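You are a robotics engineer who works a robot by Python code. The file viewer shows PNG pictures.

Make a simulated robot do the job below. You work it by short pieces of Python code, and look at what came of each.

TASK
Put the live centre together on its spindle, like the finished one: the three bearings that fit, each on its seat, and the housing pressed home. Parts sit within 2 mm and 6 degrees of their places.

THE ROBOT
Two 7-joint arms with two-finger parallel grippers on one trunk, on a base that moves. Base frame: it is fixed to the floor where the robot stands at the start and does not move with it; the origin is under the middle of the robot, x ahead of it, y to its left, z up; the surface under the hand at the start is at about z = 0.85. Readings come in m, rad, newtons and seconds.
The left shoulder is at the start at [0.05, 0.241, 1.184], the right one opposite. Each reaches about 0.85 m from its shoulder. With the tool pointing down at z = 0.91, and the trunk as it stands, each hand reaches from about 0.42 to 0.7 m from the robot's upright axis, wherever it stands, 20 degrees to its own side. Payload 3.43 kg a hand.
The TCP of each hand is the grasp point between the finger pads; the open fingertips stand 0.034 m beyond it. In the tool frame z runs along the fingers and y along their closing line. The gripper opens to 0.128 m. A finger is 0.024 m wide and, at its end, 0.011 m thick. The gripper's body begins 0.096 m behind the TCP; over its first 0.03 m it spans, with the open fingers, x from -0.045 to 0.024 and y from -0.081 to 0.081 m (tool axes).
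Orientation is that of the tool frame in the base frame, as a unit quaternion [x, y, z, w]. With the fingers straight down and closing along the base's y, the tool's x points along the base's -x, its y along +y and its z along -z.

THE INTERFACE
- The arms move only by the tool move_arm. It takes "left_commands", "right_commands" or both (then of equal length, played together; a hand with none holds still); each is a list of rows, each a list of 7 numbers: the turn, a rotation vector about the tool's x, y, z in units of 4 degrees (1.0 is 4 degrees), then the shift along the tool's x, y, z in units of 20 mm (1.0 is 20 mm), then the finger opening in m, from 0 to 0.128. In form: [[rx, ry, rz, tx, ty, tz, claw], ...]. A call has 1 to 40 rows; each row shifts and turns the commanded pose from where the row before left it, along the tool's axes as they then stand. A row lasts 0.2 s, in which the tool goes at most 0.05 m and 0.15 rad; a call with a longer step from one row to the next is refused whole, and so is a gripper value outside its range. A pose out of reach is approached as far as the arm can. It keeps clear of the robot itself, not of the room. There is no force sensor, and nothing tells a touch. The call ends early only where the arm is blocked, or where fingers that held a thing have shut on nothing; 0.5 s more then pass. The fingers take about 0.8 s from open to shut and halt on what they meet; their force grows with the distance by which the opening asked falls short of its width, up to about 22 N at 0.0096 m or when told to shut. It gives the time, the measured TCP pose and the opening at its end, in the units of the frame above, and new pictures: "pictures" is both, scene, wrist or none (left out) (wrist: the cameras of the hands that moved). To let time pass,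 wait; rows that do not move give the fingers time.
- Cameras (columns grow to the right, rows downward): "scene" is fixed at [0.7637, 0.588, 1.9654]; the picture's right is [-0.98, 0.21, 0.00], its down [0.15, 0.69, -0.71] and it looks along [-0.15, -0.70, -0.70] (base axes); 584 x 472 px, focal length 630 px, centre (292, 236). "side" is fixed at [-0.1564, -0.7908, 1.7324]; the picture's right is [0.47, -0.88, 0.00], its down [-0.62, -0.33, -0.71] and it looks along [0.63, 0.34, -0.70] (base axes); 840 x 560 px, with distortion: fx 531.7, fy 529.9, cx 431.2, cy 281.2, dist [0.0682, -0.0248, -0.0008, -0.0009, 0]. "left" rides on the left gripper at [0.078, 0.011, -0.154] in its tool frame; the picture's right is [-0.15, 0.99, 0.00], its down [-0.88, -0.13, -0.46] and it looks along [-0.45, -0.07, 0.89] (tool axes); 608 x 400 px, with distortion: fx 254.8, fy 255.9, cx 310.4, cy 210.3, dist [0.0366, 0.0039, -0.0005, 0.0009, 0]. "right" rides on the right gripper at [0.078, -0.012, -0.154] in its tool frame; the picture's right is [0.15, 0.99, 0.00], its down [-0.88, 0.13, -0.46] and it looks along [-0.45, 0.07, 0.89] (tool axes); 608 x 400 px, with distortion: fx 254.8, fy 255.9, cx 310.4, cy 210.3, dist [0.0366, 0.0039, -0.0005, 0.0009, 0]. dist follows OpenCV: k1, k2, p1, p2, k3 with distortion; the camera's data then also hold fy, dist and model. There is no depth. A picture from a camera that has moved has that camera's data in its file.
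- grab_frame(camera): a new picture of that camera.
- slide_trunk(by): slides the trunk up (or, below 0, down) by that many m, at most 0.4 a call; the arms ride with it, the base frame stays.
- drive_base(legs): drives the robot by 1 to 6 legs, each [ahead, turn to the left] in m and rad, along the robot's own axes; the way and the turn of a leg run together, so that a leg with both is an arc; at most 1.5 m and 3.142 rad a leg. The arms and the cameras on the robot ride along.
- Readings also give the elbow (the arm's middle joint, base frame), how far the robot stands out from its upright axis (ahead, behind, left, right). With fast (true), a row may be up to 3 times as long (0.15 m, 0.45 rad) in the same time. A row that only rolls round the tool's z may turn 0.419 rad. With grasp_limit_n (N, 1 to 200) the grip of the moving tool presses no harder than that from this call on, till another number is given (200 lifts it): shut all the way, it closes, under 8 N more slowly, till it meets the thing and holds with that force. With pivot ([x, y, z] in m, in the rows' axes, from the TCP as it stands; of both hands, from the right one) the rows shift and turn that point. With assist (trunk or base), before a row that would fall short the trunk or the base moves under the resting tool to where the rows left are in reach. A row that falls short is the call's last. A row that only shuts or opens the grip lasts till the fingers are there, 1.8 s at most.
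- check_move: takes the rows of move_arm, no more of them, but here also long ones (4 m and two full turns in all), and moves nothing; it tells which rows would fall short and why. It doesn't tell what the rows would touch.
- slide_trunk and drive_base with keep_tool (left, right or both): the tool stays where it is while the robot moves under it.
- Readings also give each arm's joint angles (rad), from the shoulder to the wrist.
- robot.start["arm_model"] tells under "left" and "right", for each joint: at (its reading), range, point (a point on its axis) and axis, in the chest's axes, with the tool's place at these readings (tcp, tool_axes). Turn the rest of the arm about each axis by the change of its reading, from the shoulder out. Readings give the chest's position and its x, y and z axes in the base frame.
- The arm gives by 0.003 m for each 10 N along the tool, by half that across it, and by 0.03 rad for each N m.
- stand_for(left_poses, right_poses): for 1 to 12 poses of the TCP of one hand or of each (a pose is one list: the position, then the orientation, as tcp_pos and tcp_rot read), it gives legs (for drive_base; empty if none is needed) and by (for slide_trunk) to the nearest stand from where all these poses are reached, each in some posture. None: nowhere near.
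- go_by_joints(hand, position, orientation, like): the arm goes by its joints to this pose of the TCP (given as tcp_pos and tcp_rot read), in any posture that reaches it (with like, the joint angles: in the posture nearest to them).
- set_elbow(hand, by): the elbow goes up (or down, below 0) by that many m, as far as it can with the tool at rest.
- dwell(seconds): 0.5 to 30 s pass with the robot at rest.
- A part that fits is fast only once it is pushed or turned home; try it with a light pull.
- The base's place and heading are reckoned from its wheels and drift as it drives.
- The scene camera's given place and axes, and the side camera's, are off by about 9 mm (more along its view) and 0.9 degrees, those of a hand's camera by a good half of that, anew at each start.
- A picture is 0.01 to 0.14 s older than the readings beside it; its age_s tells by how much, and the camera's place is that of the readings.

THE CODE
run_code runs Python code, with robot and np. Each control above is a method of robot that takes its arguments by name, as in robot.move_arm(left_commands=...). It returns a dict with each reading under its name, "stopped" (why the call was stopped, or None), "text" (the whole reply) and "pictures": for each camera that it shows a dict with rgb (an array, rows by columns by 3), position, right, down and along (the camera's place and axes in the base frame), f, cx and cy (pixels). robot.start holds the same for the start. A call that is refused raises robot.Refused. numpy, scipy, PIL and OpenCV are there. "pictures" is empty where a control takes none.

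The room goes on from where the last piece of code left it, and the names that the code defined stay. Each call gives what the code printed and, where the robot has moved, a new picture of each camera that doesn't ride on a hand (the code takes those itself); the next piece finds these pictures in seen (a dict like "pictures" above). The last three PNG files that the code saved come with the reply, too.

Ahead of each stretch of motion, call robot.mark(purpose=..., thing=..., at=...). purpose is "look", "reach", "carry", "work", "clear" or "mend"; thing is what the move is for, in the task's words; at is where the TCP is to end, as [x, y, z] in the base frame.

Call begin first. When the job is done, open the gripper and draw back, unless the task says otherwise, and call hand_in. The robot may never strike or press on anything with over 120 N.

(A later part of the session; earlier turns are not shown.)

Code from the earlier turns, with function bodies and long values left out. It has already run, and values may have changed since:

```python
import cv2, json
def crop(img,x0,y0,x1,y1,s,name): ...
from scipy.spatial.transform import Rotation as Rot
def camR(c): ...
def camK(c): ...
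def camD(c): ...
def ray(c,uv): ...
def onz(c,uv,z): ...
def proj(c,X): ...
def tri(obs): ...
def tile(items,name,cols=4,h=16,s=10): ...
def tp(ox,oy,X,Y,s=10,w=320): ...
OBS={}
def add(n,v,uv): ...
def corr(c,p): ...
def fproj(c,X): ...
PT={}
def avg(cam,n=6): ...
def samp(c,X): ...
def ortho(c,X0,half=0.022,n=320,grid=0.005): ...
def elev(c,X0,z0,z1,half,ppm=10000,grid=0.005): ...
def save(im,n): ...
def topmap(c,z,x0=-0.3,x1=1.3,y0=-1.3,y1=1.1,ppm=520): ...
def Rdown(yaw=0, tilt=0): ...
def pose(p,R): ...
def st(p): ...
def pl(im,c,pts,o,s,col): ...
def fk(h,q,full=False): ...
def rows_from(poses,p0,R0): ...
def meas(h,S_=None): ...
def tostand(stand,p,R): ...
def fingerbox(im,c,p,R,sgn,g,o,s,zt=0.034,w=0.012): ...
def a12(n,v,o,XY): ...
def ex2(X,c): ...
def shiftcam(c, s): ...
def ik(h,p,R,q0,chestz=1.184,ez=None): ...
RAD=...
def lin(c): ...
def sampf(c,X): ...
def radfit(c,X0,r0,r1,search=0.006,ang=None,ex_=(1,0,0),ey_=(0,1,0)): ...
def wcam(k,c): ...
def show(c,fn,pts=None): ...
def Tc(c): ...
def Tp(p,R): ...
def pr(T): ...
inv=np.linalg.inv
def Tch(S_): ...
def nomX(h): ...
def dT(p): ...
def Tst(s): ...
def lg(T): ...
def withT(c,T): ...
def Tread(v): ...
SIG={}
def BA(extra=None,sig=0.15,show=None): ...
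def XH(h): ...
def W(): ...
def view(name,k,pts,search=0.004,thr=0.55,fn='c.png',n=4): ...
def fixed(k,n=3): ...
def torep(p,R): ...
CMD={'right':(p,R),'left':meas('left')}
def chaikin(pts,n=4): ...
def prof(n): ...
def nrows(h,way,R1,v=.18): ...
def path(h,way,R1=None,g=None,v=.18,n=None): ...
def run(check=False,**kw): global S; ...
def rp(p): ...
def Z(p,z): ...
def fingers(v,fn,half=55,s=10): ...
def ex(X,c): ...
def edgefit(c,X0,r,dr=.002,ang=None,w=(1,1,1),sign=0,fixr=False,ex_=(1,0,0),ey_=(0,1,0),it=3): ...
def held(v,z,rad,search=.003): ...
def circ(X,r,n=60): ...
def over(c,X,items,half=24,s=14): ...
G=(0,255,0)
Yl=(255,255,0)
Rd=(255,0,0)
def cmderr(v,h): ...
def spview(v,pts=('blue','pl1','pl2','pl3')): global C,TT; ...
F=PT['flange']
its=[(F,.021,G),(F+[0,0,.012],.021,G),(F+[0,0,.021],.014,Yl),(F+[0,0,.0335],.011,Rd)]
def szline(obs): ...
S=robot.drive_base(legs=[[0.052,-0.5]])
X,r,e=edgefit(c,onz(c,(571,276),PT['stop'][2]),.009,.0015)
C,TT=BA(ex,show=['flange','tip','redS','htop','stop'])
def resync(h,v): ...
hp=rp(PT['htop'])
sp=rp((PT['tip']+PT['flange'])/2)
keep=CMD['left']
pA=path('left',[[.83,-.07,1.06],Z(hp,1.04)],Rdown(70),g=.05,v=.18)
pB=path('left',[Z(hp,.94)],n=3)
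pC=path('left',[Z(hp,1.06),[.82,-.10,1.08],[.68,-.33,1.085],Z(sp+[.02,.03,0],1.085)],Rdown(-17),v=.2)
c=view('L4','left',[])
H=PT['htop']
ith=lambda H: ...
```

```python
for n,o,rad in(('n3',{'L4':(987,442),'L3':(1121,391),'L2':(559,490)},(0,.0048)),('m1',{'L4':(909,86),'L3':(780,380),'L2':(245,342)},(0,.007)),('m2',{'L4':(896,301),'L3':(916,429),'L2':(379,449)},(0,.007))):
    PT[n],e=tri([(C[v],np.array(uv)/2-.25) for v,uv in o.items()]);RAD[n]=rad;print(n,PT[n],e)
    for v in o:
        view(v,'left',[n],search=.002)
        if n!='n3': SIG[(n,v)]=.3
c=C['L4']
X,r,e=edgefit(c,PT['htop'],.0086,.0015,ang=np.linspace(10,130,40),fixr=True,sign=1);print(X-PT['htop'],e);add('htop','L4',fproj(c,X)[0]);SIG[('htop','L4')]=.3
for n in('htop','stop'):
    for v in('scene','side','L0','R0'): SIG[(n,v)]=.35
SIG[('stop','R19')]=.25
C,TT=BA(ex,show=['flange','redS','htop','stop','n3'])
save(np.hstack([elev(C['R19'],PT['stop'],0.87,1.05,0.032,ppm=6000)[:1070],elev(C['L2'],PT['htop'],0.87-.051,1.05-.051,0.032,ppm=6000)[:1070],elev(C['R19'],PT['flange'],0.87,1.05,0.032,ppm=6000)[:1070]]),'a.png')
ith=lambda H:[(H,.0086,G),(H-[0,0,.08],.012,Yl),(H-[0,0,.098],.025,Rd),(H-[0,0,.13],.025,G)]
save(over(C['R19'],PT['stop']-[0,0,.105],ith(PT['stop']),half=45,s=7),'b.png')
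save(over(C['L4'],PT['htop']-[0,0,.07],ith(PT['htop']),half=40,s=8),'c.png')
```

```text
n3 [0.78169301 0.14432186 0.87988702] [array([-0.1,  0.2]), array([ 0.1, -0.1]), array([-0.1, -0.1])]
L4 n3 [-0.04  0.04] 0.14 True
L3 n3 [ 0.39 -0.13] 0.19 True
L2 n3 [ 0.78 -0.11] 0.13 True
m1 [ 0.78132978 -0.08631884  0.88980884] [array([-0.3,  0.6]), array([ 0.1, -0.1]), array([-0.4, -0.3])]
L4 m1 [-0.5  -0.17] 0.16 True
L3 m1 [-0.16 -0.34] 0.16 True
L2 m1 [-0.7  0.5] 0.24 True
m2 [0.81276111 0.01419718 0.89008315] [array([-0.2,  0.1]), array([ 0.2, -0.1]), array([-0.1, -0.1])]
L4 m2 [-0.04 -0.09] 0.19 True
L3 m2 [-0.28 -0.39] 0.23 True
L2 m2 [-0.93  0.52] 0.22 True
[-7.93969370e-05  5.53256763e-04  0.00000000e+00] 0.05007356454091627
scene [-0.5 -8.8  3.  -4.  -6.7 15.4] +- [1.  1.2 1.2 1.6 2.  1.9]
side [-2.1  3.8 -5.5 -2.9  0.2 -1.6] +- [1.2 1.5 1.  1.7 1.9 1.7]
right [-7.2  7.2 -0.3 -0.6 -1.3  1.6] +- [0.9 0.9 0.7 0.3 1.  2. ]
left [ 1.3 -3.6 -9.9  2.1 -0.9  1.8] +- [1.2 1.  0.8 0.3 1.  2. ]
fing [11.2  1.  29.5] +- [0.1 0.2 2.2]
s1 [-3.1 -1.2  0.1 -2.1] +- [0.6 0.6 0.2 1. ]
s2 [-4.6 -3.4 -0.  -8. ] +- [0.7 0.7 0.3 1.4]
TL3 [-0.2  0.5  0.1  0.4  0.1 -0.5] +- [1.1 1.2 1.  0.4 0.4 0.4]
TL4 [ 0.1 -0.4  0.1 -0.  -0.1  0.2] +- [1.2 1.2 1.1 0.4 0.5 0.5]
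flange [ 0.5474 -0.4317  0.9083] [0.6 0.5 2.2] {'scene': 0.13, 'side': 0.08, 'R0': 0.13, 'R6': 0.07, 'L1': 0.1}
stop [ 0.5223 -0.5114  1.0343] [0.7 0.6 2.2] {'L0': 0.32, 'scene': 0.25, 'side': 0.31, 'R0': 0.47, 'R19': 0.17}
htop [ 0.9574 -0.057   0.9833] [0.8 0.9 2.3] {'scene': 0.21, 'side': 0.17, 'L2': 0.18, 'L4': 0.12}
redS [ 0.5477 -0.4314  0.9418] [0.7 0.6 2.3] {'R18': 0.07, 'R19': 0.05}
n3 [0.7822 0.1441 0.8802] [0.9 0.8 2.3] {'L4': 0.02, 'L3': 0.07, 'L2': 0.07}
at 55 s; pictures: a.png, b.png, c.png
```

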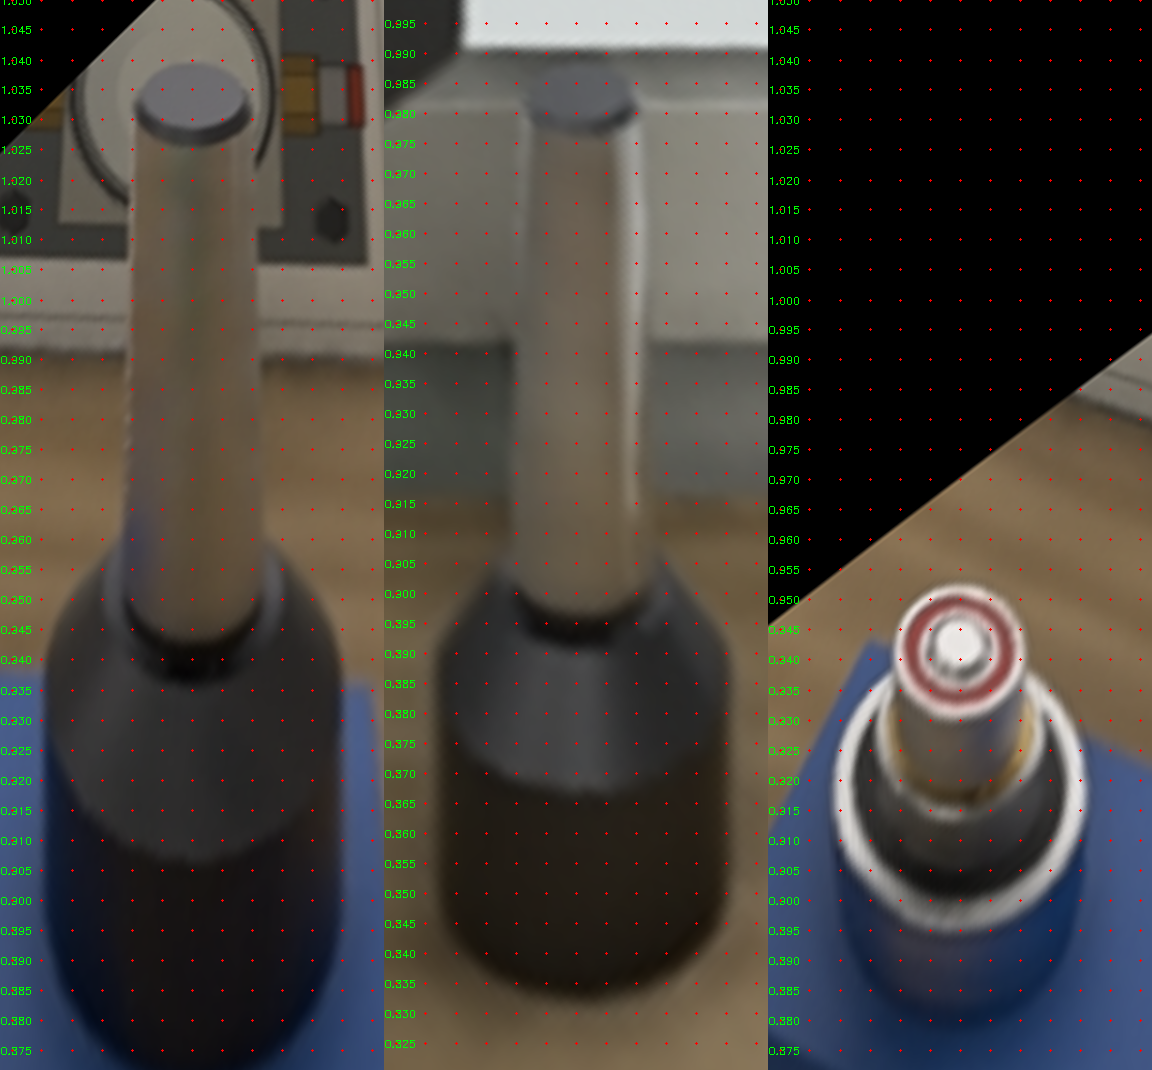

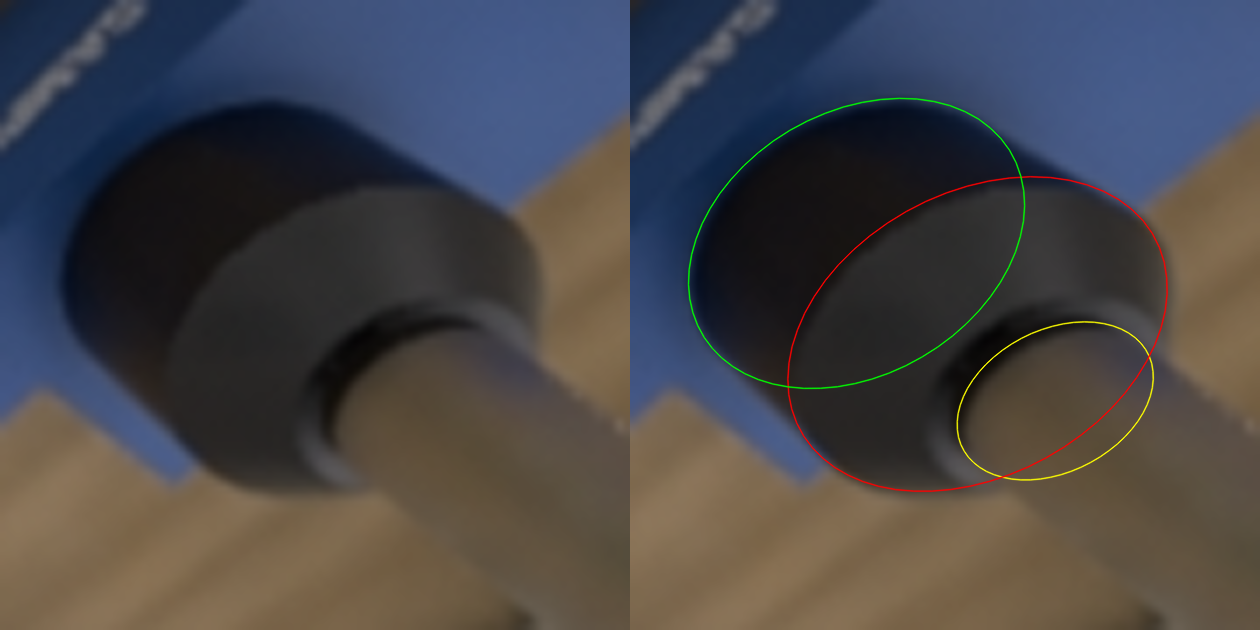

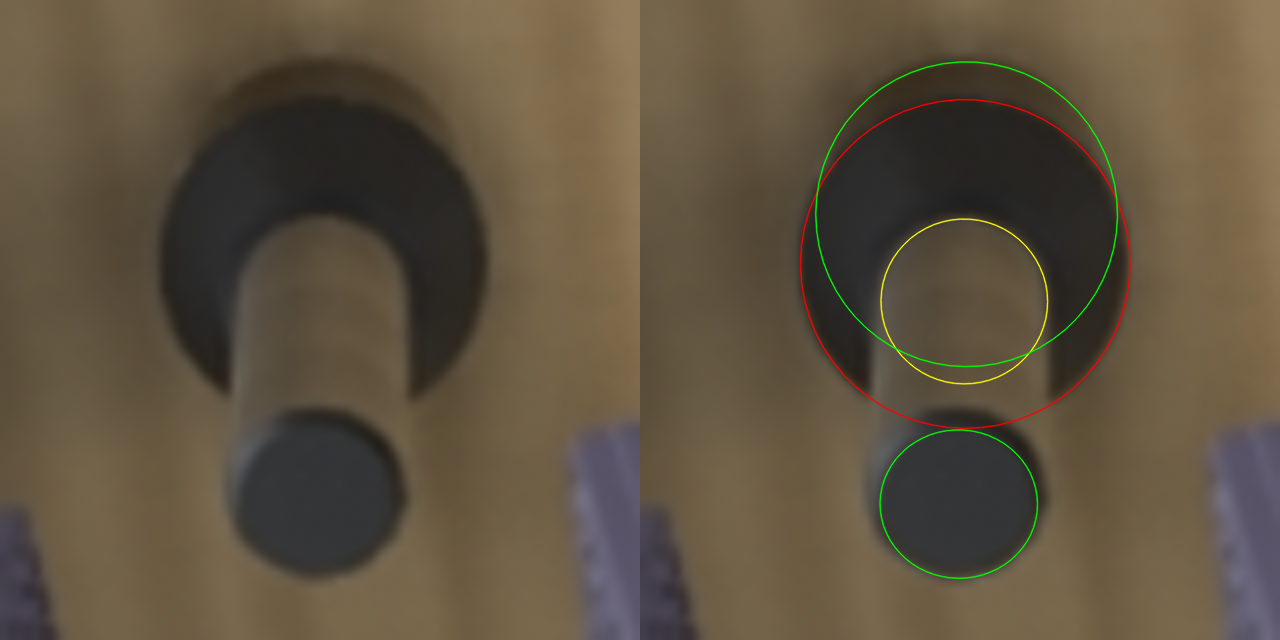

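```python
resync('left','L4');p0,R0=CMD['left'];hp=rp(PT['htop'])
tg=Z(hp,.9365)
pB=path('left',[Z(hp,1.02),tg],Rdown(70),g=.036,v=.1)
run(left=pB)
c=view('L5','left',['n3','m2'],search=.003);show(c,'a.png')
H=PT['htop']
X,r,e=edgefit(c,H,.0086,.002,ang=np.linspace(10,130,40),fixr=True,sign=1);print(X-H,e)
print(cmderr('L5','left'),(inv(TT['L5'])@np.r_[X,1])*1000)
save(over(c,H-[0,0,.05],ith(H),half=64,s=5),'b.png')
```

```text
rows 8 stopped None t 56.8 chest [0.1703, -0.1806, 1.183]
left [ 0.961  -0.0477  0.9368] err mm [2.1 2.5 0.3] mrad [ 2.8 -0.5  5.3] open 0.0362 [1.709, 1.22, -1.861, 0.785, -1.426, 1.491, -1.532] elbow [0.6713, 0.0432, 1.1983]
L5 n3 [1.69 0.05] 0.17 True
L5 m2 [1.74 0.55] 0.3 True
[0.00136835 0.00034151 0.        ] 0.08623012438677326
(array([1.95, 2.42, 0.02]), array([ 1.8, -1.1,  4.9])) [ 2.04469692e+00 -1.72715666e-01 -4.68536020e+01  1.00000000e+03]
at 57 s; pictures: scene, side, c.png, a.png, b.png
```

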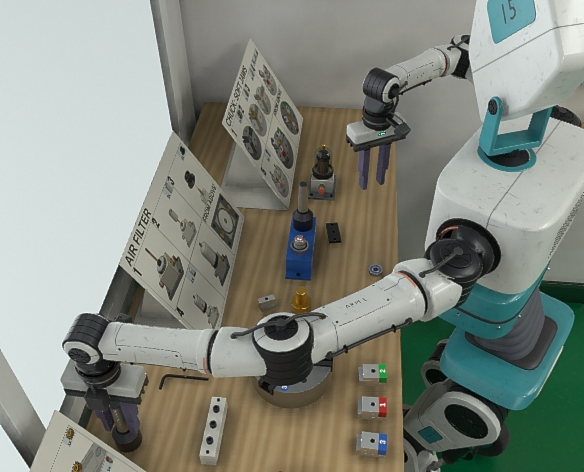

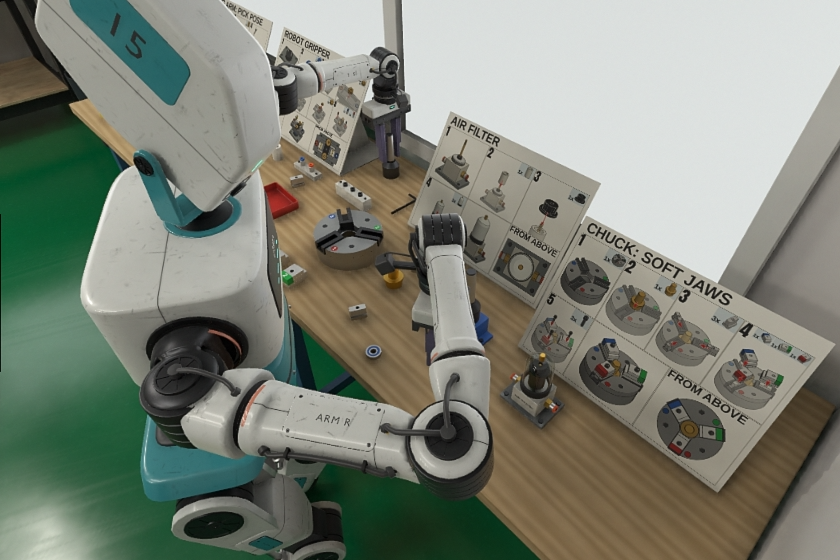

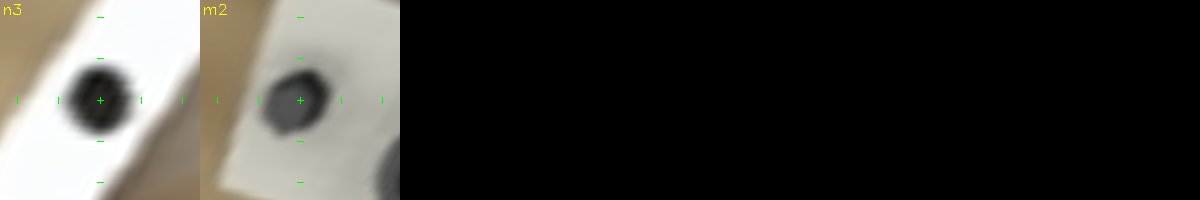

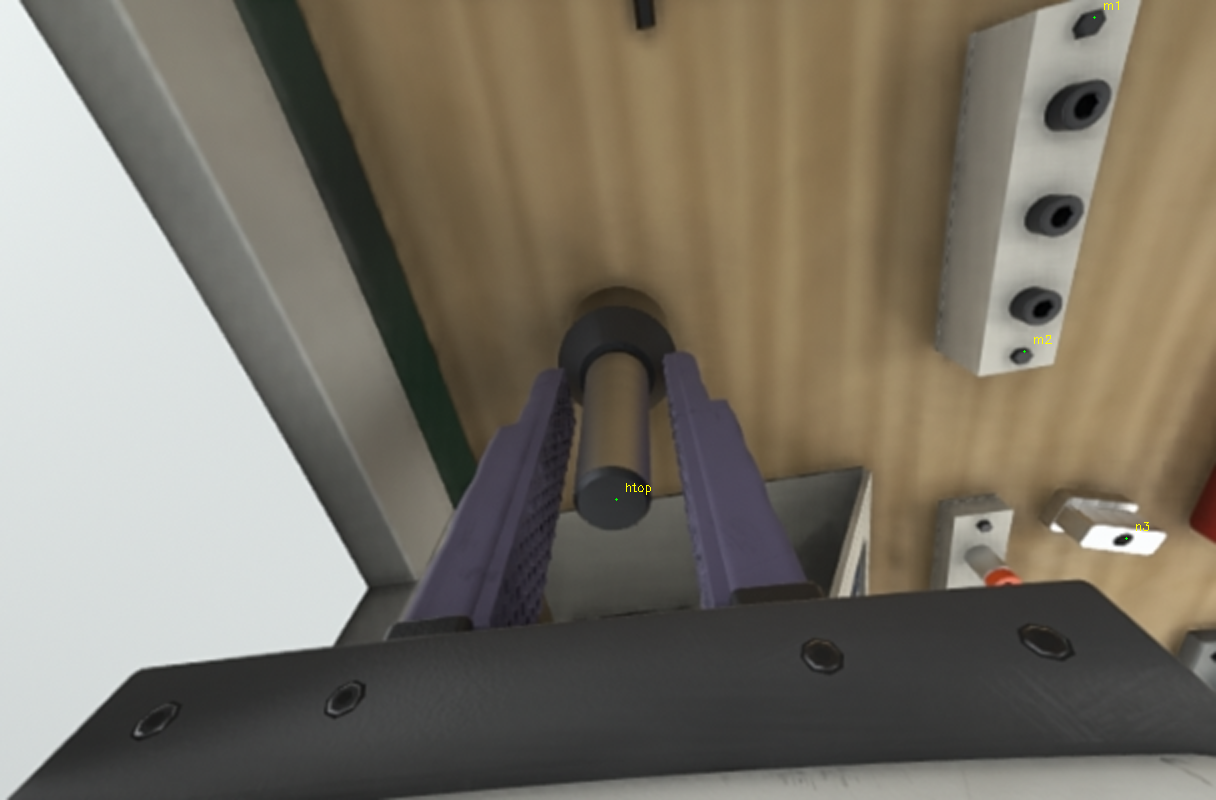

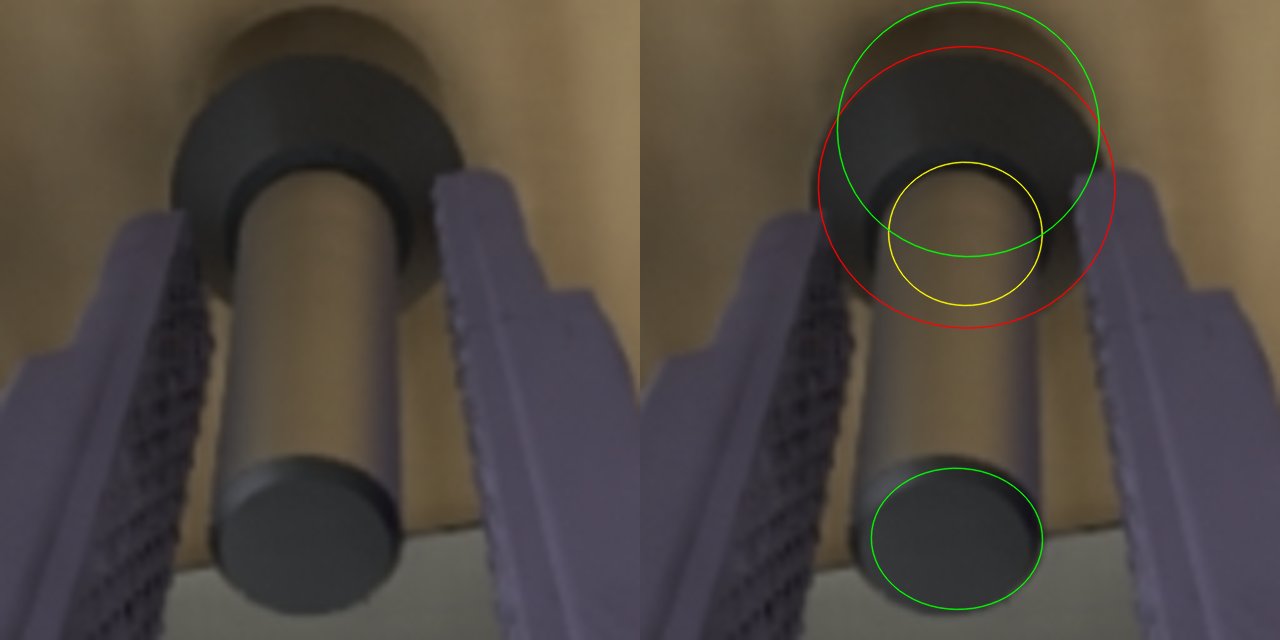

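```python
add('htop','L5',fproj(c,X)[0]);SIG[('htop','L5')]=.3;SIG[('m2','L5')]=.5
C,TT=BA(ex,show=['htop'])
def hfit(v,top,ax=np.array([0,0,1.])):
    # centres (tool frame, mm) of the housing's circles, at given depths
    T=TT[v];c=C[v];out=[]
    for dz,r,ang,w,sg,dr in((0,.0086,np.linspace(125,235,40),(1,1,1),0,.0015),(.079,.012,np.linspace(-65,65,40),(1,1,1),-1,.002),(.098,.025,np.linspace(-65,65,50),(1,1,1),0,.002),(.13,.025,np.linspace(-50,50,40),(1,1,1),1,.002)):
        X,_,e=edgefit(c,(T@np.r_[top+ax*dz,1])[:3],r,dr,ang=ang,w=w,sign=sg,fixr=True,ex_=T[:3,0],ey_=T[:3,1])
        out.append(np.r_[(inv(T)@np.r_[X,1])[:3]*1000,e])
    return np.round(out,2)
topT=(inv(TT['L5'])@np.r_[PT['htop'],1])[:3];axT=TT['L5'][:3,:3].T@[0,0,-1];print(topT,axT)
REF=hfit('L5',topT,axT);print(REF)
run(left=[(*CMD['left'],0.0)])
c=view('L6','left',[]);print(hfit('L6',topT,axT))
assert .019<S['left_opening']<.026
p0=CMD['left'][0];sp=rp(PT['redS'])
pC=path('left',[Z(p0,1.06),[.82,-.10,1.08],[.68,-.33,1.085],Z(sp+[.03,.045,0],1.07)],Rdown(-17),v=.19)
run(check=True,left=pC)
```

```text
scene [-0.5 -8.8  3.1 -4.1 -6.8 15. ] +- [1.  1.2 1.2 1.6 2.  1.9]
side [-2.   4.  -5.6 -3.   0.3 -1.7] +- [1.1 1.5 1.  1.7 1.9 1.7]
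right [-7.2  7.2 -0.3 -0.6 -1.3  1.5] +- [0.9 0.9 0.7 0.2 1.  2. ]
left [ 0.9 -3.6 -9.9  2.1 -0.9  1.7] +- [1.2 1.  0.8 0.3 1.  2. ]
fing [11.2  1.  29.4] +- [0.1 0.2 2.2]
s1 [-3.1 -1.2  0.1 -2.1] +- [0.6 0.6 0.2 1. ]
s2 [-4.7 -3.5 -0.  -7.9] +- [0.7 0.7 0.3 1.4]
TL4 [ 0.5 -0.5  0.3 -0.3 -0.5  0.2] +- [1.2 1.2 1.  0.4 0.4 0.4]
TL5 [-0.3 -0.1 -0.3  0.5  0.7 -0.1] +- [1.2 1.2 1.1 0.4 0.4 0.4]
htop [ 0.9577 -0.0569  0.9834] [0.8 0.9 2.3] {'scene': 0.27, 'side': 0.16, 'L2': 0.16, 'L4': 0.07, 'L5': 0.05}
[ 0.00204913 -0.00012879 -0.04689393] [2.21551116e-03 1.74317133e-04 9.99997531e-01]
[[ 2.040e+00 -1.800e-01 -4.689e+01  1.000e-01]
 [ 2.210e+00 -3.100e-01  3.211e+01  5.000e-02]
 [ 1.990e+00 -3.600e-01  5.111e+01  8.000e-02]
 [ 2.560e+00 -2.400e-01  8.311e+01  7.000e-02]]
rows 1 stopped None t 57.5 chest [0.1703, -0.1806, 1.183]
left [ 0.9595 -0.0476  0.9368] err mm [0.6 2.6 0.3] mrad [ 2.8 -0.5  5.3] open 0.023 [1.707, 1.218, -1.861, 0.782, -1.426, 1.491, -1.536] elbow [0.6713, 0.0432, 1.1983]
[[ 2.850e+00 -4.000e-02 -4.689e+01  3.000e-02]
 [ 2.950e+00 -1.000e-01  3.211e+01  7.000e-02]
 [ 2.750e+00 -3.000e-02  5.111e+01  7.000e-02]
 [ 3.210e+00  8.000e-02  8.311e+01  6.000e-02]]
23 every row is in reach
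at 58 s; pictures: scene, side
```

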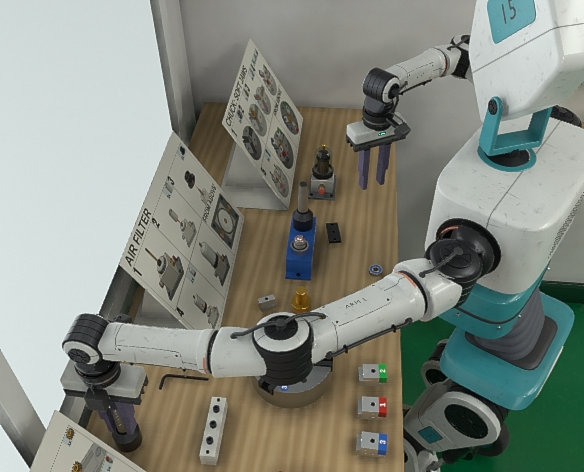

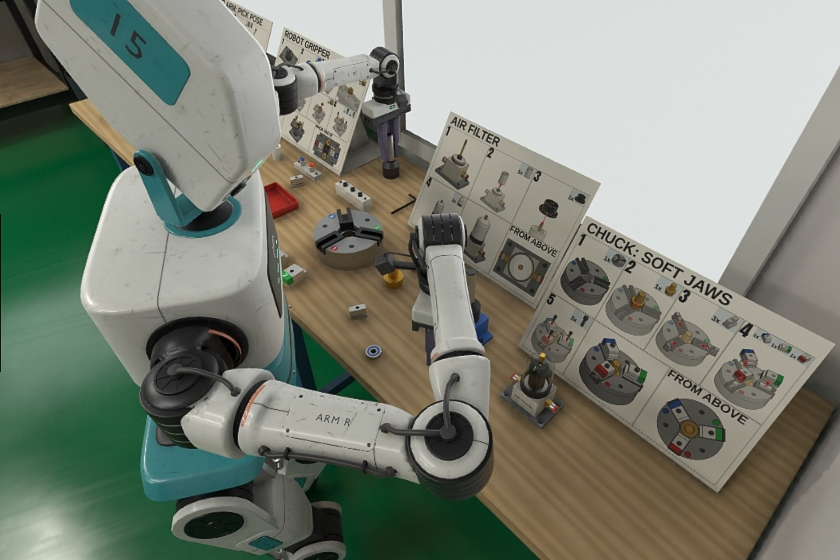

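```python
robot.mark(purpose='carry',thing='housing',at=list(map(float,Z(sp,.9875))))
run(left=pC)
c=view('L7','left',['redS','n1','pl1','pl2','pl3'],search=.003,thr=.6);show(c,'a.png')
print(hfit('L7',topT,axT),cmderr('L7','left'))
show(view('R20','right',[]),'b.png')
```

```text
rows 23 stopped None t 62.6 chest [0.1705, -0.1808, 1.1833]
left [ 0.5867 -0.3822  1.0681] err mm [ 4.2  0.7 -1.9] mrad [ 5.9 -0.9  7.8] open 0.023 [1.976, 0.714, -1.689, 1.827, -1.239, 1.642, -1.494] elbow [0.6748, -0.0944, 1.2787]
L7 redS [ 1.12 -0.54] 0.49 True
L7 n1 [-261.4   90. ] 0.79 False
L7 pl1 [ 1.26 -0.51] 0.4 True
L7 pl2 [ 1.29 -0.56] 0.27 True
L7 pl3 [ 1.28 -0.98] 0.63 False
[[ 2.550e+00  4.400e-01 -4.689e+01  2.300e-01]
 [ 3.020e+00 -1.000e-02  3.211e+01  7.000e-02]
 [ 2.810e+00 -9.000e-02  5.111e+01  1.100e-01]
 [ 3.180e+00  6.000e-02  8.311e+01  7.000e-02]] (array([ 4.31,  0.22, -1.36]), array([ 6.2, -1.9,  8.1]))
at 63 s; pictures: scene, side, c.png, a.png, b.png
```

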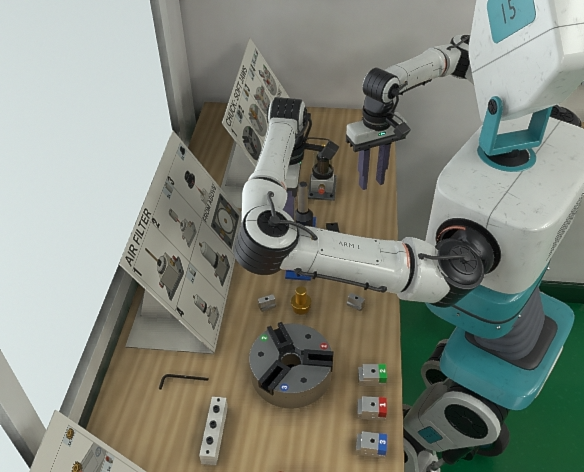

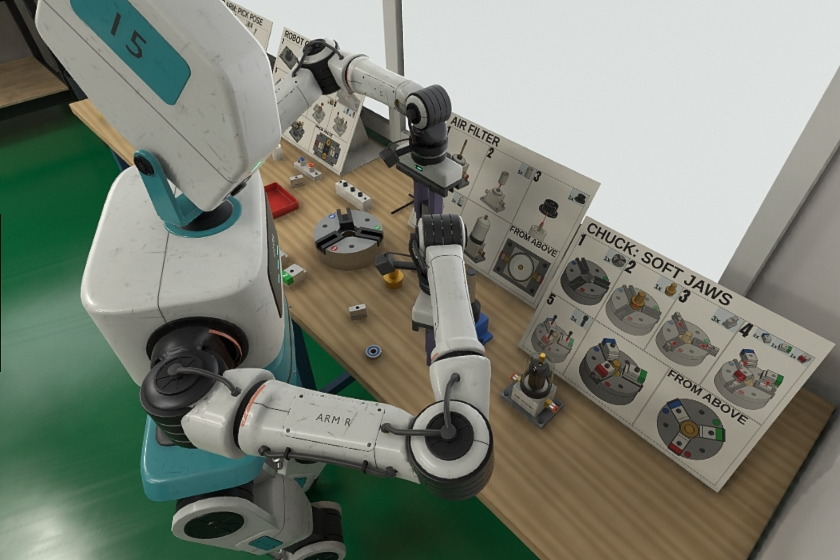

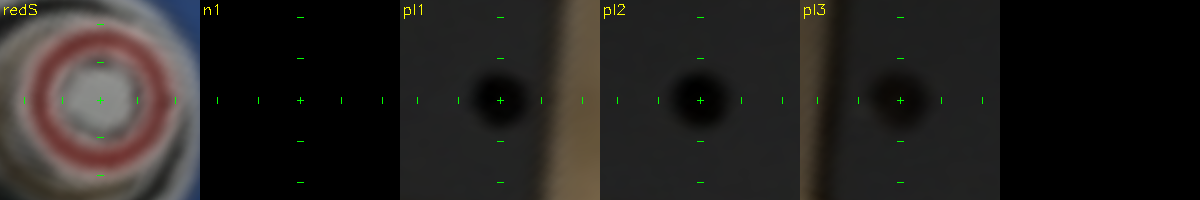

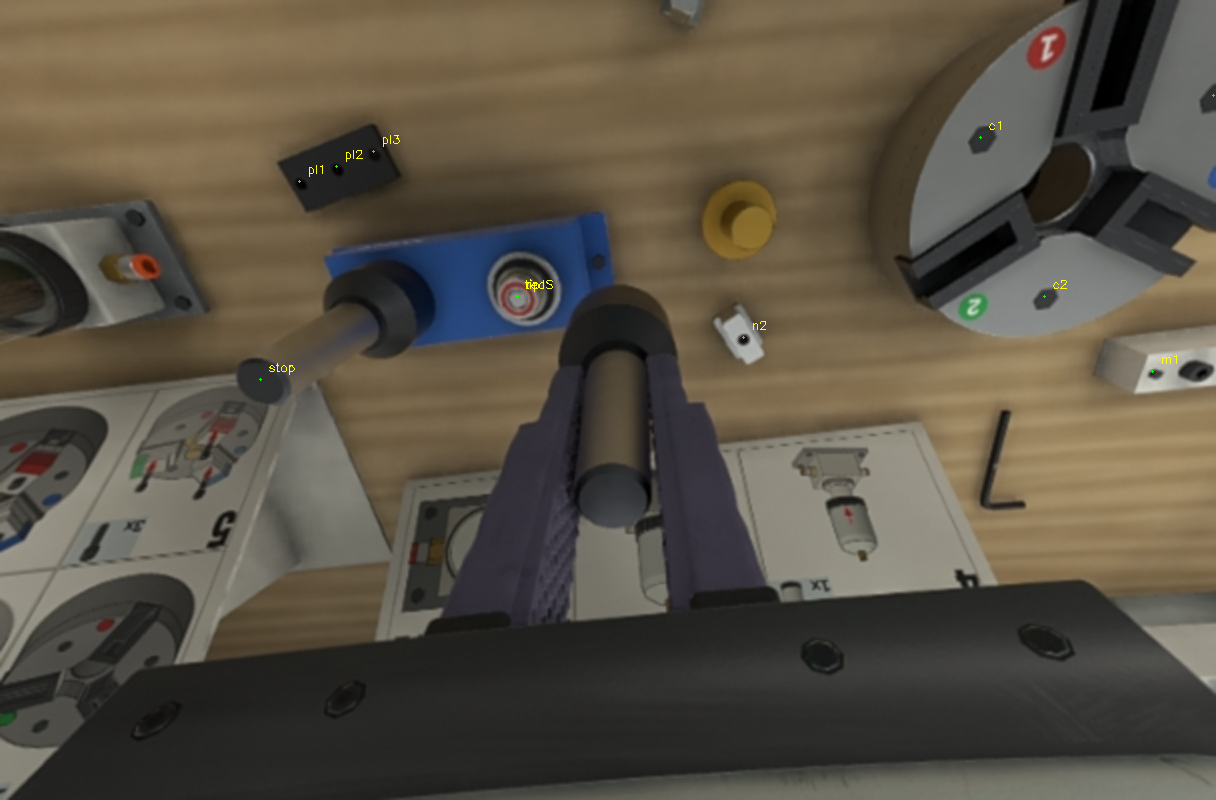

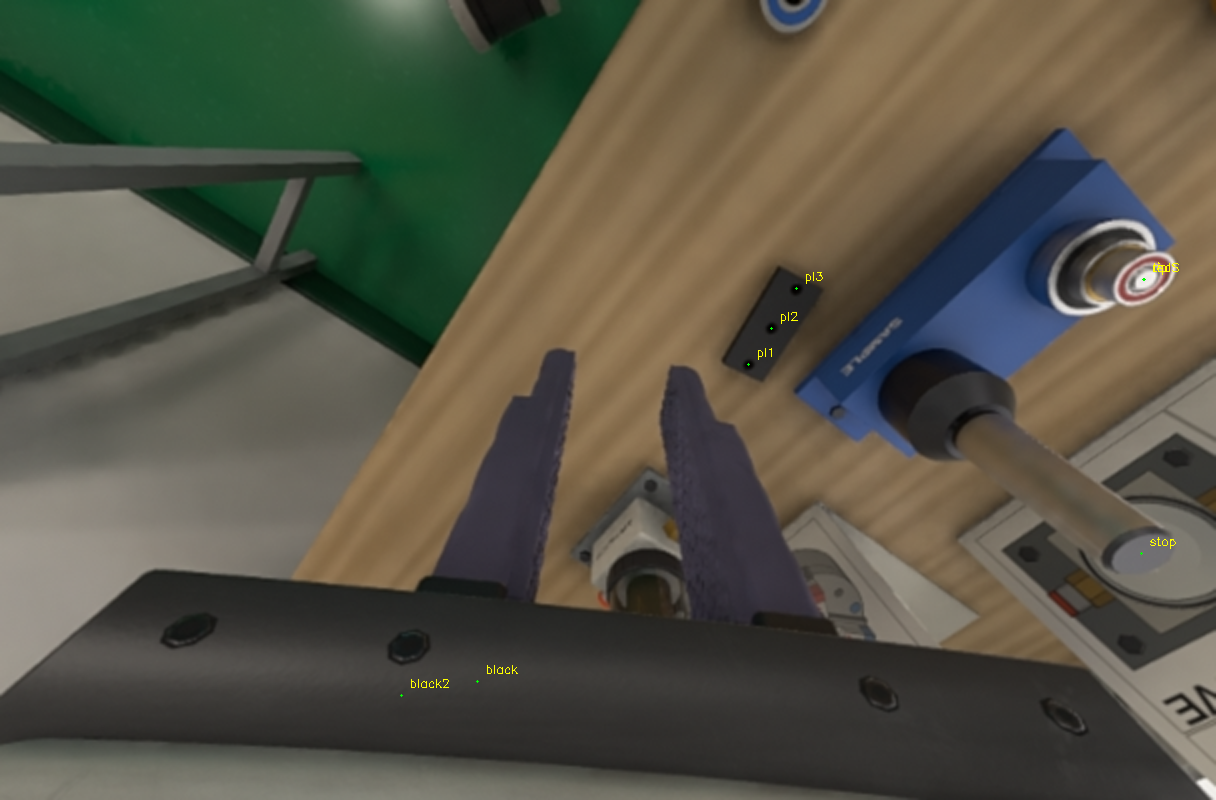

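```python
c=view('L7','left',['n2','c1','c2'],search=.003)
def stopfit(v):
    c=C[v];d=PT['stop']-c['position'];a=np.degrees(np.arctan2(d[1],d[0]))
    X,r,e=edgefit(c,PT['stop'],.0086,.002,ang=np.linspace(a-65,a+65,40),fixr=True,sign=1);print('stop',np.round((X-PT['stop'])*1000,2),e);add('stop',v,fproj(c,X)[0]);SIG[('stop',v)]=.3
stopfit('L7')
view('R20','right',['pl1','pl2','pl3','redS'],search=.002)
C,TT=BA(ex,show=['flange','redS','stop','tip'])
hTop=np.array([.00285,-.00004,-.0469]);hBot=np.array([.00296,.00012,.0831])
print('black ring',edgefit(C['L7'],PT['flange']+[0,0,.012],.01775,.0012,ang=np.linspace(20,280,60),sign=1))
AX=(PT['flange']+PT['redS']+PT['tip'])/3
resync('left','L7');Rp=Rdown(-17)
tg=rp(Z(AX,.928))-Rp.apply(hBot);print(tg)
pD=path('left',[Z(tg,1.068),Z(tg,1.04),tg],Rp,v=.08);print(np.round([p for p,_,_ in pD],4))
run(left=pD)
def hview(vl,vr):
    global C,TT
    c=view(vl,'left',['pl1','pl2','pl3','n2','c2'],search=.002);show(c,'a.png');stopfit(vl)
    view(vr,'right',['pl1','pl2','pl3'],search=.002)
    X,r,e=edgefit(C[vr],PT['stop'],.0086,.0015,fixr=True);add('stop',vr,fproj(C[vr],X)[0]);SIG[('stop',vr)]=.3
    C,TT=BA(ex,show=['flange'])
    T=TT[vl];top=(T@np.r_[hTop,1])[:3];bot=(T@np.r_[hBot,1])[:3]
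    print(hfit(vl,topT,axT));print(cmderr(vl,'left'),'top',np.round((top-Z(AX,PT['stop'][2]))*1000,2),'bot',np.round((bot-Z(AX,PT['stop'][2]-.13))*1000,2))
    c=C[vr];o=np.array([488,70]);im=cv2.resize(c['rgb'][70:190,488:608],None,fx=5,fy=5,interpolation=cv2.INTER_CUBIC);im2=im.copy()
    for Y,r,col in((bot,.025,G),(bot+(top-bot)*33/130,.025,Rd),(Z(AX,PT['flange'][2]+.012),.021,Yl),(Z(AX,PT['stop'][2]-.13),.025,(0,255,255))): pl(im2,c,circ(Y,r),o,5,col)
    save(np.hstack([im,im2]),'b.png');return top,bot
top,bot=hview('L8','R21')
```

```text
L7 n2 [ 1.08 -0.23] 0.15 True
L7 c1 [1.14 0.34] 0.2 True
L7 c2 [1.3  0.46] 0.18 True
stop [ 1.43 -1.38  0.  ] 0.07726833190917594
R20 pl1 [-0.29  0.05] 0.31 True
R20 pl2 [-0.29  0.09] 0.27 True
R20 pl3 [-0.35 -0.18] 0.36 True
R20 redS [-0.14  0.15] 0.29 True
scene [-0.5 -8.8  3.2 -4.  -6.8 15.1] +- [0.9 1.2 1.1 1.6 2.  1.9]
side [-1.9  3.9 -5.5 -2.9  0.3 -1.9] +- [1.1 1.5 1.  1.7 1.9 1.7]
right [-7.2  7.3 -0.2 -0.7 -1.2  1.4] +- [0.9 0.9 0.7 0.2 1.  2. ]
left [ 0.7 -4.1 -9.9  2.2 -1.   1.6] +- [1.1 0.9 0.8 0.2 1.  2. ]
fing [11.2  1.1 29.4] +- [0.1 0.2 2.2]
s1 [-3.1 -1.3  0.1 -2.1] +- [0.6 0.6 0.2 1. ]
s2 [-5.  -3.4 -0.  -8.2] +- [0.6 0.6 0.3 1.2]
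TL7 [0.8 0.1 0.8 0.9 0.1 0.5] +- [1.  1.1 0.9 0.4 0.3 0.3]
TR20 [-0.3 -0.1  0.2 -0.2  0.4 -0. ] +- [1.2 1.2 1.1 0.4 0.4 0.4]
tip [ 0.5474 -0.4316  0.943 ] [0.6 0.5 2.2] {'scene': 0.3, 'side': 0.11, 'R0': 0.06, 'L0': 0.07, 'R6': 0.14, 'R7': 0.28}
flange [ 0.5475 -0.4317  0.9084] [0.6 0.5 2.2] {'scene': 0.13, 'side': 0.07, 'R0': 0.13, 'R6': 0.07, 'L1': 0.1}
stop [ 0.5224 -0.5116  1.0347] [0.6 0.6 2.2] {'L0': 0.51, 'scene': 0.35, 'side': 0.36, 'R0': 0.61, 'R19': 0.12, 'L7': 0.27}
redS [ 0.5476 -0.4314  0.9423] [0.6 0.5 2.2] {'R18': 0.02, 'R19': 0.03, 'L7': 0.01, 'R20': 0.03}
black ring (array([ 0.54761382, -0.43201033,  0.92040042]), np.float64(0.017851418965574854), 0.07703761128564057)
[ 0.55521577 -0.42905453  1.01113935]
[[ 0.5837 -0.3858  1.0681]
 [ 0.5783 -0.3941  1.0681]
 [ 0.57   -0.4065  1.0679]
 [ 0.5614 -0.4197  1.066 ]
 [ 0.5553 -0.4289  1.056 ]
 [ 0.5552 -0.4291  1.0401]
 [ 0.5552 -0.4291  1.0252]
 [ 0.5552 -0.4291  1.0153]
 [ 0.5552 -0.4291  1.0111]]
rows 9 stopped None t 64.8 chest [0.1705, -0.1807, 1.183]
left [ 0.5533 -0.4296  1.0117] err mm [-1.9 -0.5  0.6] mrad [-2.3 -1.7 -0.4] open 0.023 [1.873, 0.553, -1.745, 1.777, -1.325, 1.506, -1.417] elbow [0.6635, -0.1482, 1.2601]
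L8 pl1 [ 0.27 -0.65] 0.43 True
L8 pl2 [ 0.22 -0.59] 0.35 True
L8 pl3 [ 0.33 -0.34] 0.53 True
L8 n2 [ 0.54 -0.32] 0.17 True
L8 c2 [-9.54  8.92] 0.87 False
stop [ 0.18 -1.35  0.  ] 0.07255582480029169
R21 pl1 [-0.5   0.16] 0.35 True
R21 pl2 [-0.49  0.23] 0.3 True
R21 pl3 [-0.57  0.13] 0.42 True
scene [-0.4 -8.9  3.3 -4.  -6.8 15.1] +- [0.9 1.2 1.1 1.6 2.  1.9]
side [-1.9  4.  -5.6 -3.   0.3 -2. ] +- [1.1 1.5 1.  1.7 1.9 1.7]
right [-7.2  7.4 -0.1 -0.7 -1.2  1.3] +- [0.9 0.8 0.7 0.2 1.  2. ]
left [ 0.7 -4.3 -9.9  2.3 -1.   1.6] +- [1.1 0.9 0.7 0.2 1.  2. ]
fing [11.2  1.1 29.4] +- [0.1 0.2 2.2]
s1 [-3.1 -1.3  0.1 -2.1] +- [0.6 0.6 0.2 1. ]
s2 [-4.9 -3.4 -0.  -8.2] +- [0.6 0.6 0.2 1.2]
TL8 [0.7 0.5 0.  0.3 0.4 0.4] +- [1.1 1.1 0.9 0.3 0.3 0.3]
TR21 [-0.4 -0.   0.3 -0.2  0.3 -0. ] +- [1.2 1.1 1.2 0.3 0.3 0.3]
flange [ 0.5475 -0.4317  0.9085] [0.6 0.5 2.2] {'scene': 0.13, 'side': 0.07, 'R0': 0.13, 'R6': 0.07, 'L1': 0.1}
stop [ 0.5223 -0.5116  1.035 ] [0.6 0.6 2.2] {'L0': 0.66, 'scene': 0.39, 'side': 0.39, 'R0': 0.65, 'R19': 0.08, 'L7': 0.2, 'L8': 0.34, 'R21': 0.04}
[[ 2.730e+00  1.100e-01 -4.689e+01  1.000e-01]
 [ 3.090e+00 -2.000e-02  3.211e+01  7.000e-02]
 [ 2.870e+00  0.000e+00  5.111e+01  1.200e-01]
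 [ 3.060e+00  1.000e-02  8.311e+01  1.200e-01]]
(array([-1.53, -0.48, -0.12]), array([-2.2, -1.5, -0.8])) top [-1.51 -0.5  22.9 ] bot [-1.38 -0.61 22.9 ]
at 65 s; pictures: scene, side, a.png, c.png, b.png
```

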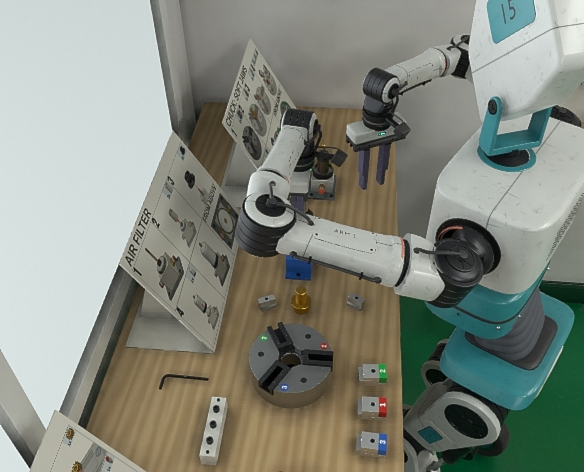

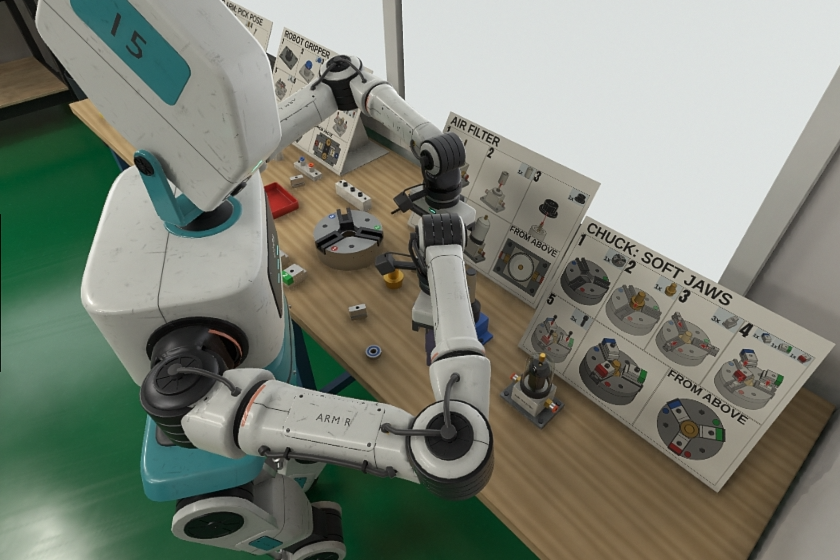

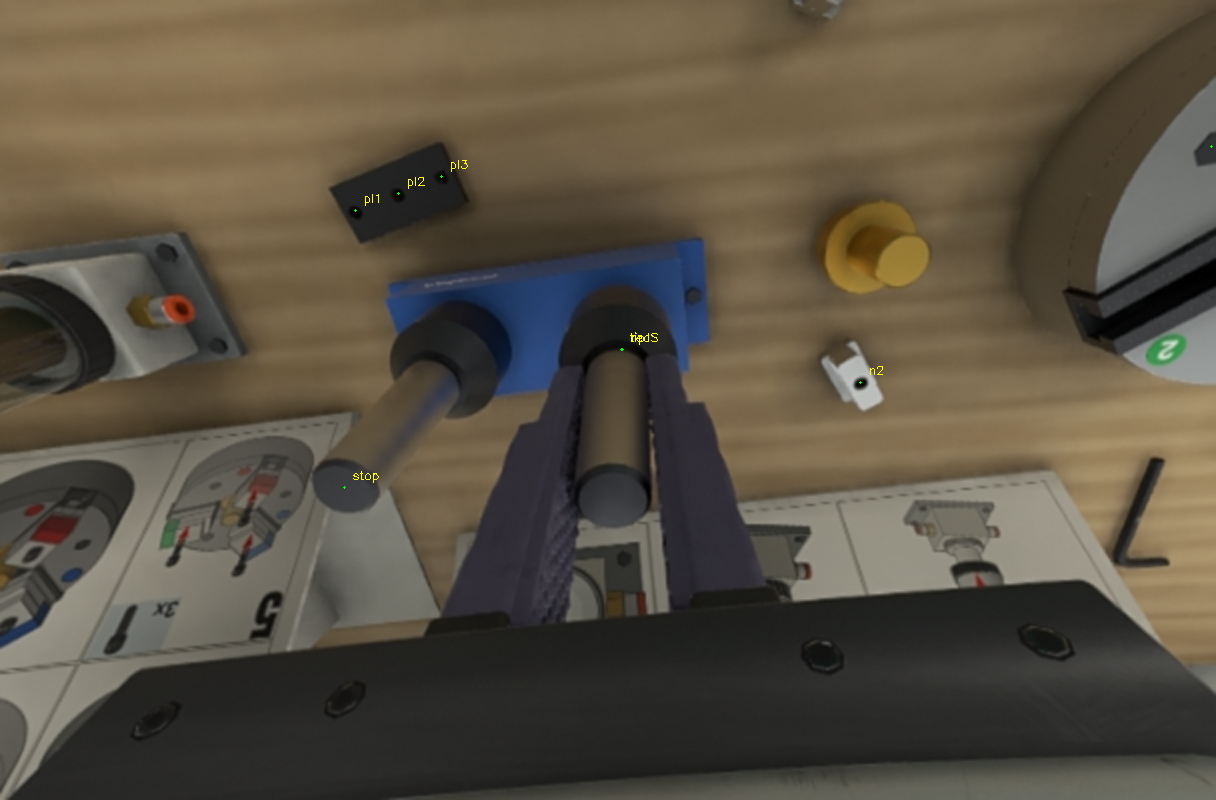

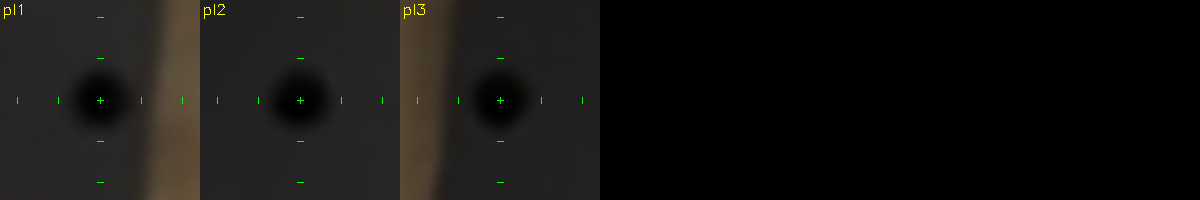

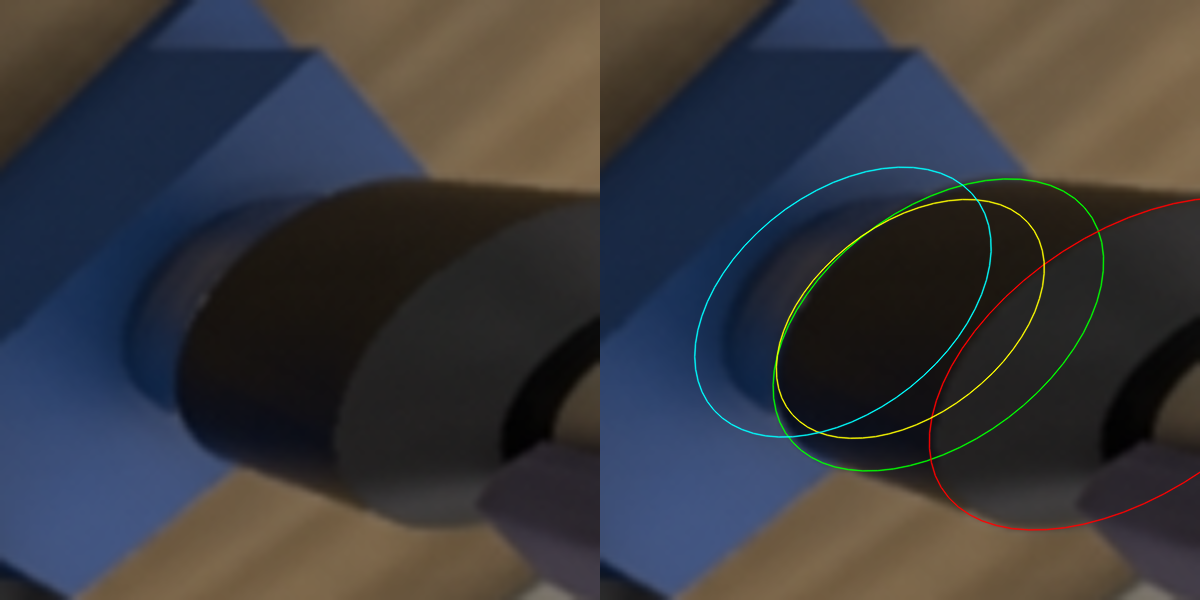

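```python
p0,R0=CMD['left'];d=np.array([.0013,.0006,0])
tg=p0+d+[0,0,-.0229-.005]
robot.mark(purpose='work',thing='housing, pressed home',at=list(map(float,tg)))
pE=[(p0+d*k+[0,0,-z/1000],R0,0.) for k,z in((.7,1),(1,3),(1,5.5),(1,8.5),(1,11.5),(1,15),(1,18.5),(1,22),(1,25),(1,27),(1,27.9))]
run(left=pE)
top,bot=hview('L9','R22')
```

```text
rows 11 stopped None t 67.1 chest [0.1691, -0.1817, 1.1836]
left [ 0.5569 -0.4288  0.9893] err mm [ 0.4 -0.3  6.1] mrad [-2.6 -3.7 -0.4] open 0.023 [1.841, 0.557, -1.78, 1.785, -1.363, 1.461, -1.414] elbow [0.6666, -0.151, 1.2519]
L9 pl1 [0.88 0.13] 0.38 True
L9 pl2 [ 1.   -0.22] 0.55 True
L9 pl3 [0.84 0.17] 0.54 True
L9 n2 [1.14 0.33] 0.19 True
L9 c2 [ 70.13 134.92] 0.91 False
stop [ 1.09 -0.14  0.  ] 0.07746254503057837
R22 pl1 [-0.39  0.39] 0.32 True
R22 pl2 [-0.44  0.39] 0.27 True
R22 pl3 [-0.43  0.28] 0.39 True
scene [-0.4 -8.8  3.3 -4.  -6.9 15.1] +- [0.9 1.2 1.1 1.6 2.  1.9]
side [-1.9  4.  -5.5 -3.   0.3 -2. ] +- [1.1 1.5 1.  1.7 1.9 1.7]
right [-7.3  7.4 -0.  -0.7 -1.2  1.2] +- [0.9 0.8 0.7 0.2 1.  2. ]
left [ 0.8 -4.4 -9.9  2.3 -1.   1.6] +- [1.1 0.9 0.7 0.2 1.  2. ]
fing [11.2  1.1 29.3] +- [0.1 0.2 2.2]
s1 [-3.1 -1.3  0.1 -2.1] +- [0.6 0.6 0.2 1. ]
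s2 [-5.  -3.5 -0.  -8.2] +- [0.6 0.6 0.2 1.2]
TL9 [ 0.1  0.1  0.2  0.7 -0.4  0.3] +- [1.  1.  0.8 0.3 0.3 0.3]
TR22 [-0.2 -0.5  0.  -0.3  0.3 -0. ] +- [1.2 1.1 1.2 0.3 0.3 0.3]
flange [ 0.5475 -0.4317  0.9086] [0.6 0.5 2.2] {'scene': 0.13, 'side': 0.07, 'R0': 0.13, 'R6': 0.07, 'L1': 0.1}
stop [ 0.5223 -0.5116  1.035 ] [0.6 0.5 2.2] {'L0': 0.66, 'scene': 0.41, 'side': 0.4, 'R0': 0.67, 'R19': 0.08, 'L7': 0.16, 'L8': 0.35, 'R21': 0.04, 'L9': 0.06, 'R22': 0.08}
[[ 2.660e+00  1.800e-01 -4.689e+01  1.500e-01]
 [ 3.080e+00 -3.000e-02  3.211e+01  8.000e-02]
 [ 3.050e+00  3.000e-02  5.111e+01  1.700e-01]
 [ 3.190e+00  4.000e-02  8.311e+01  8.000e-02]]
(array([-0.51, -0.45,  5.57]), array([-2.5, -2.7, -0.9])) top [0.67 0.08 0.63] bot [ 0.96 -0.06  0.63]
at 67 s; pictures: scene, side, a.png, c.png, b.png
```

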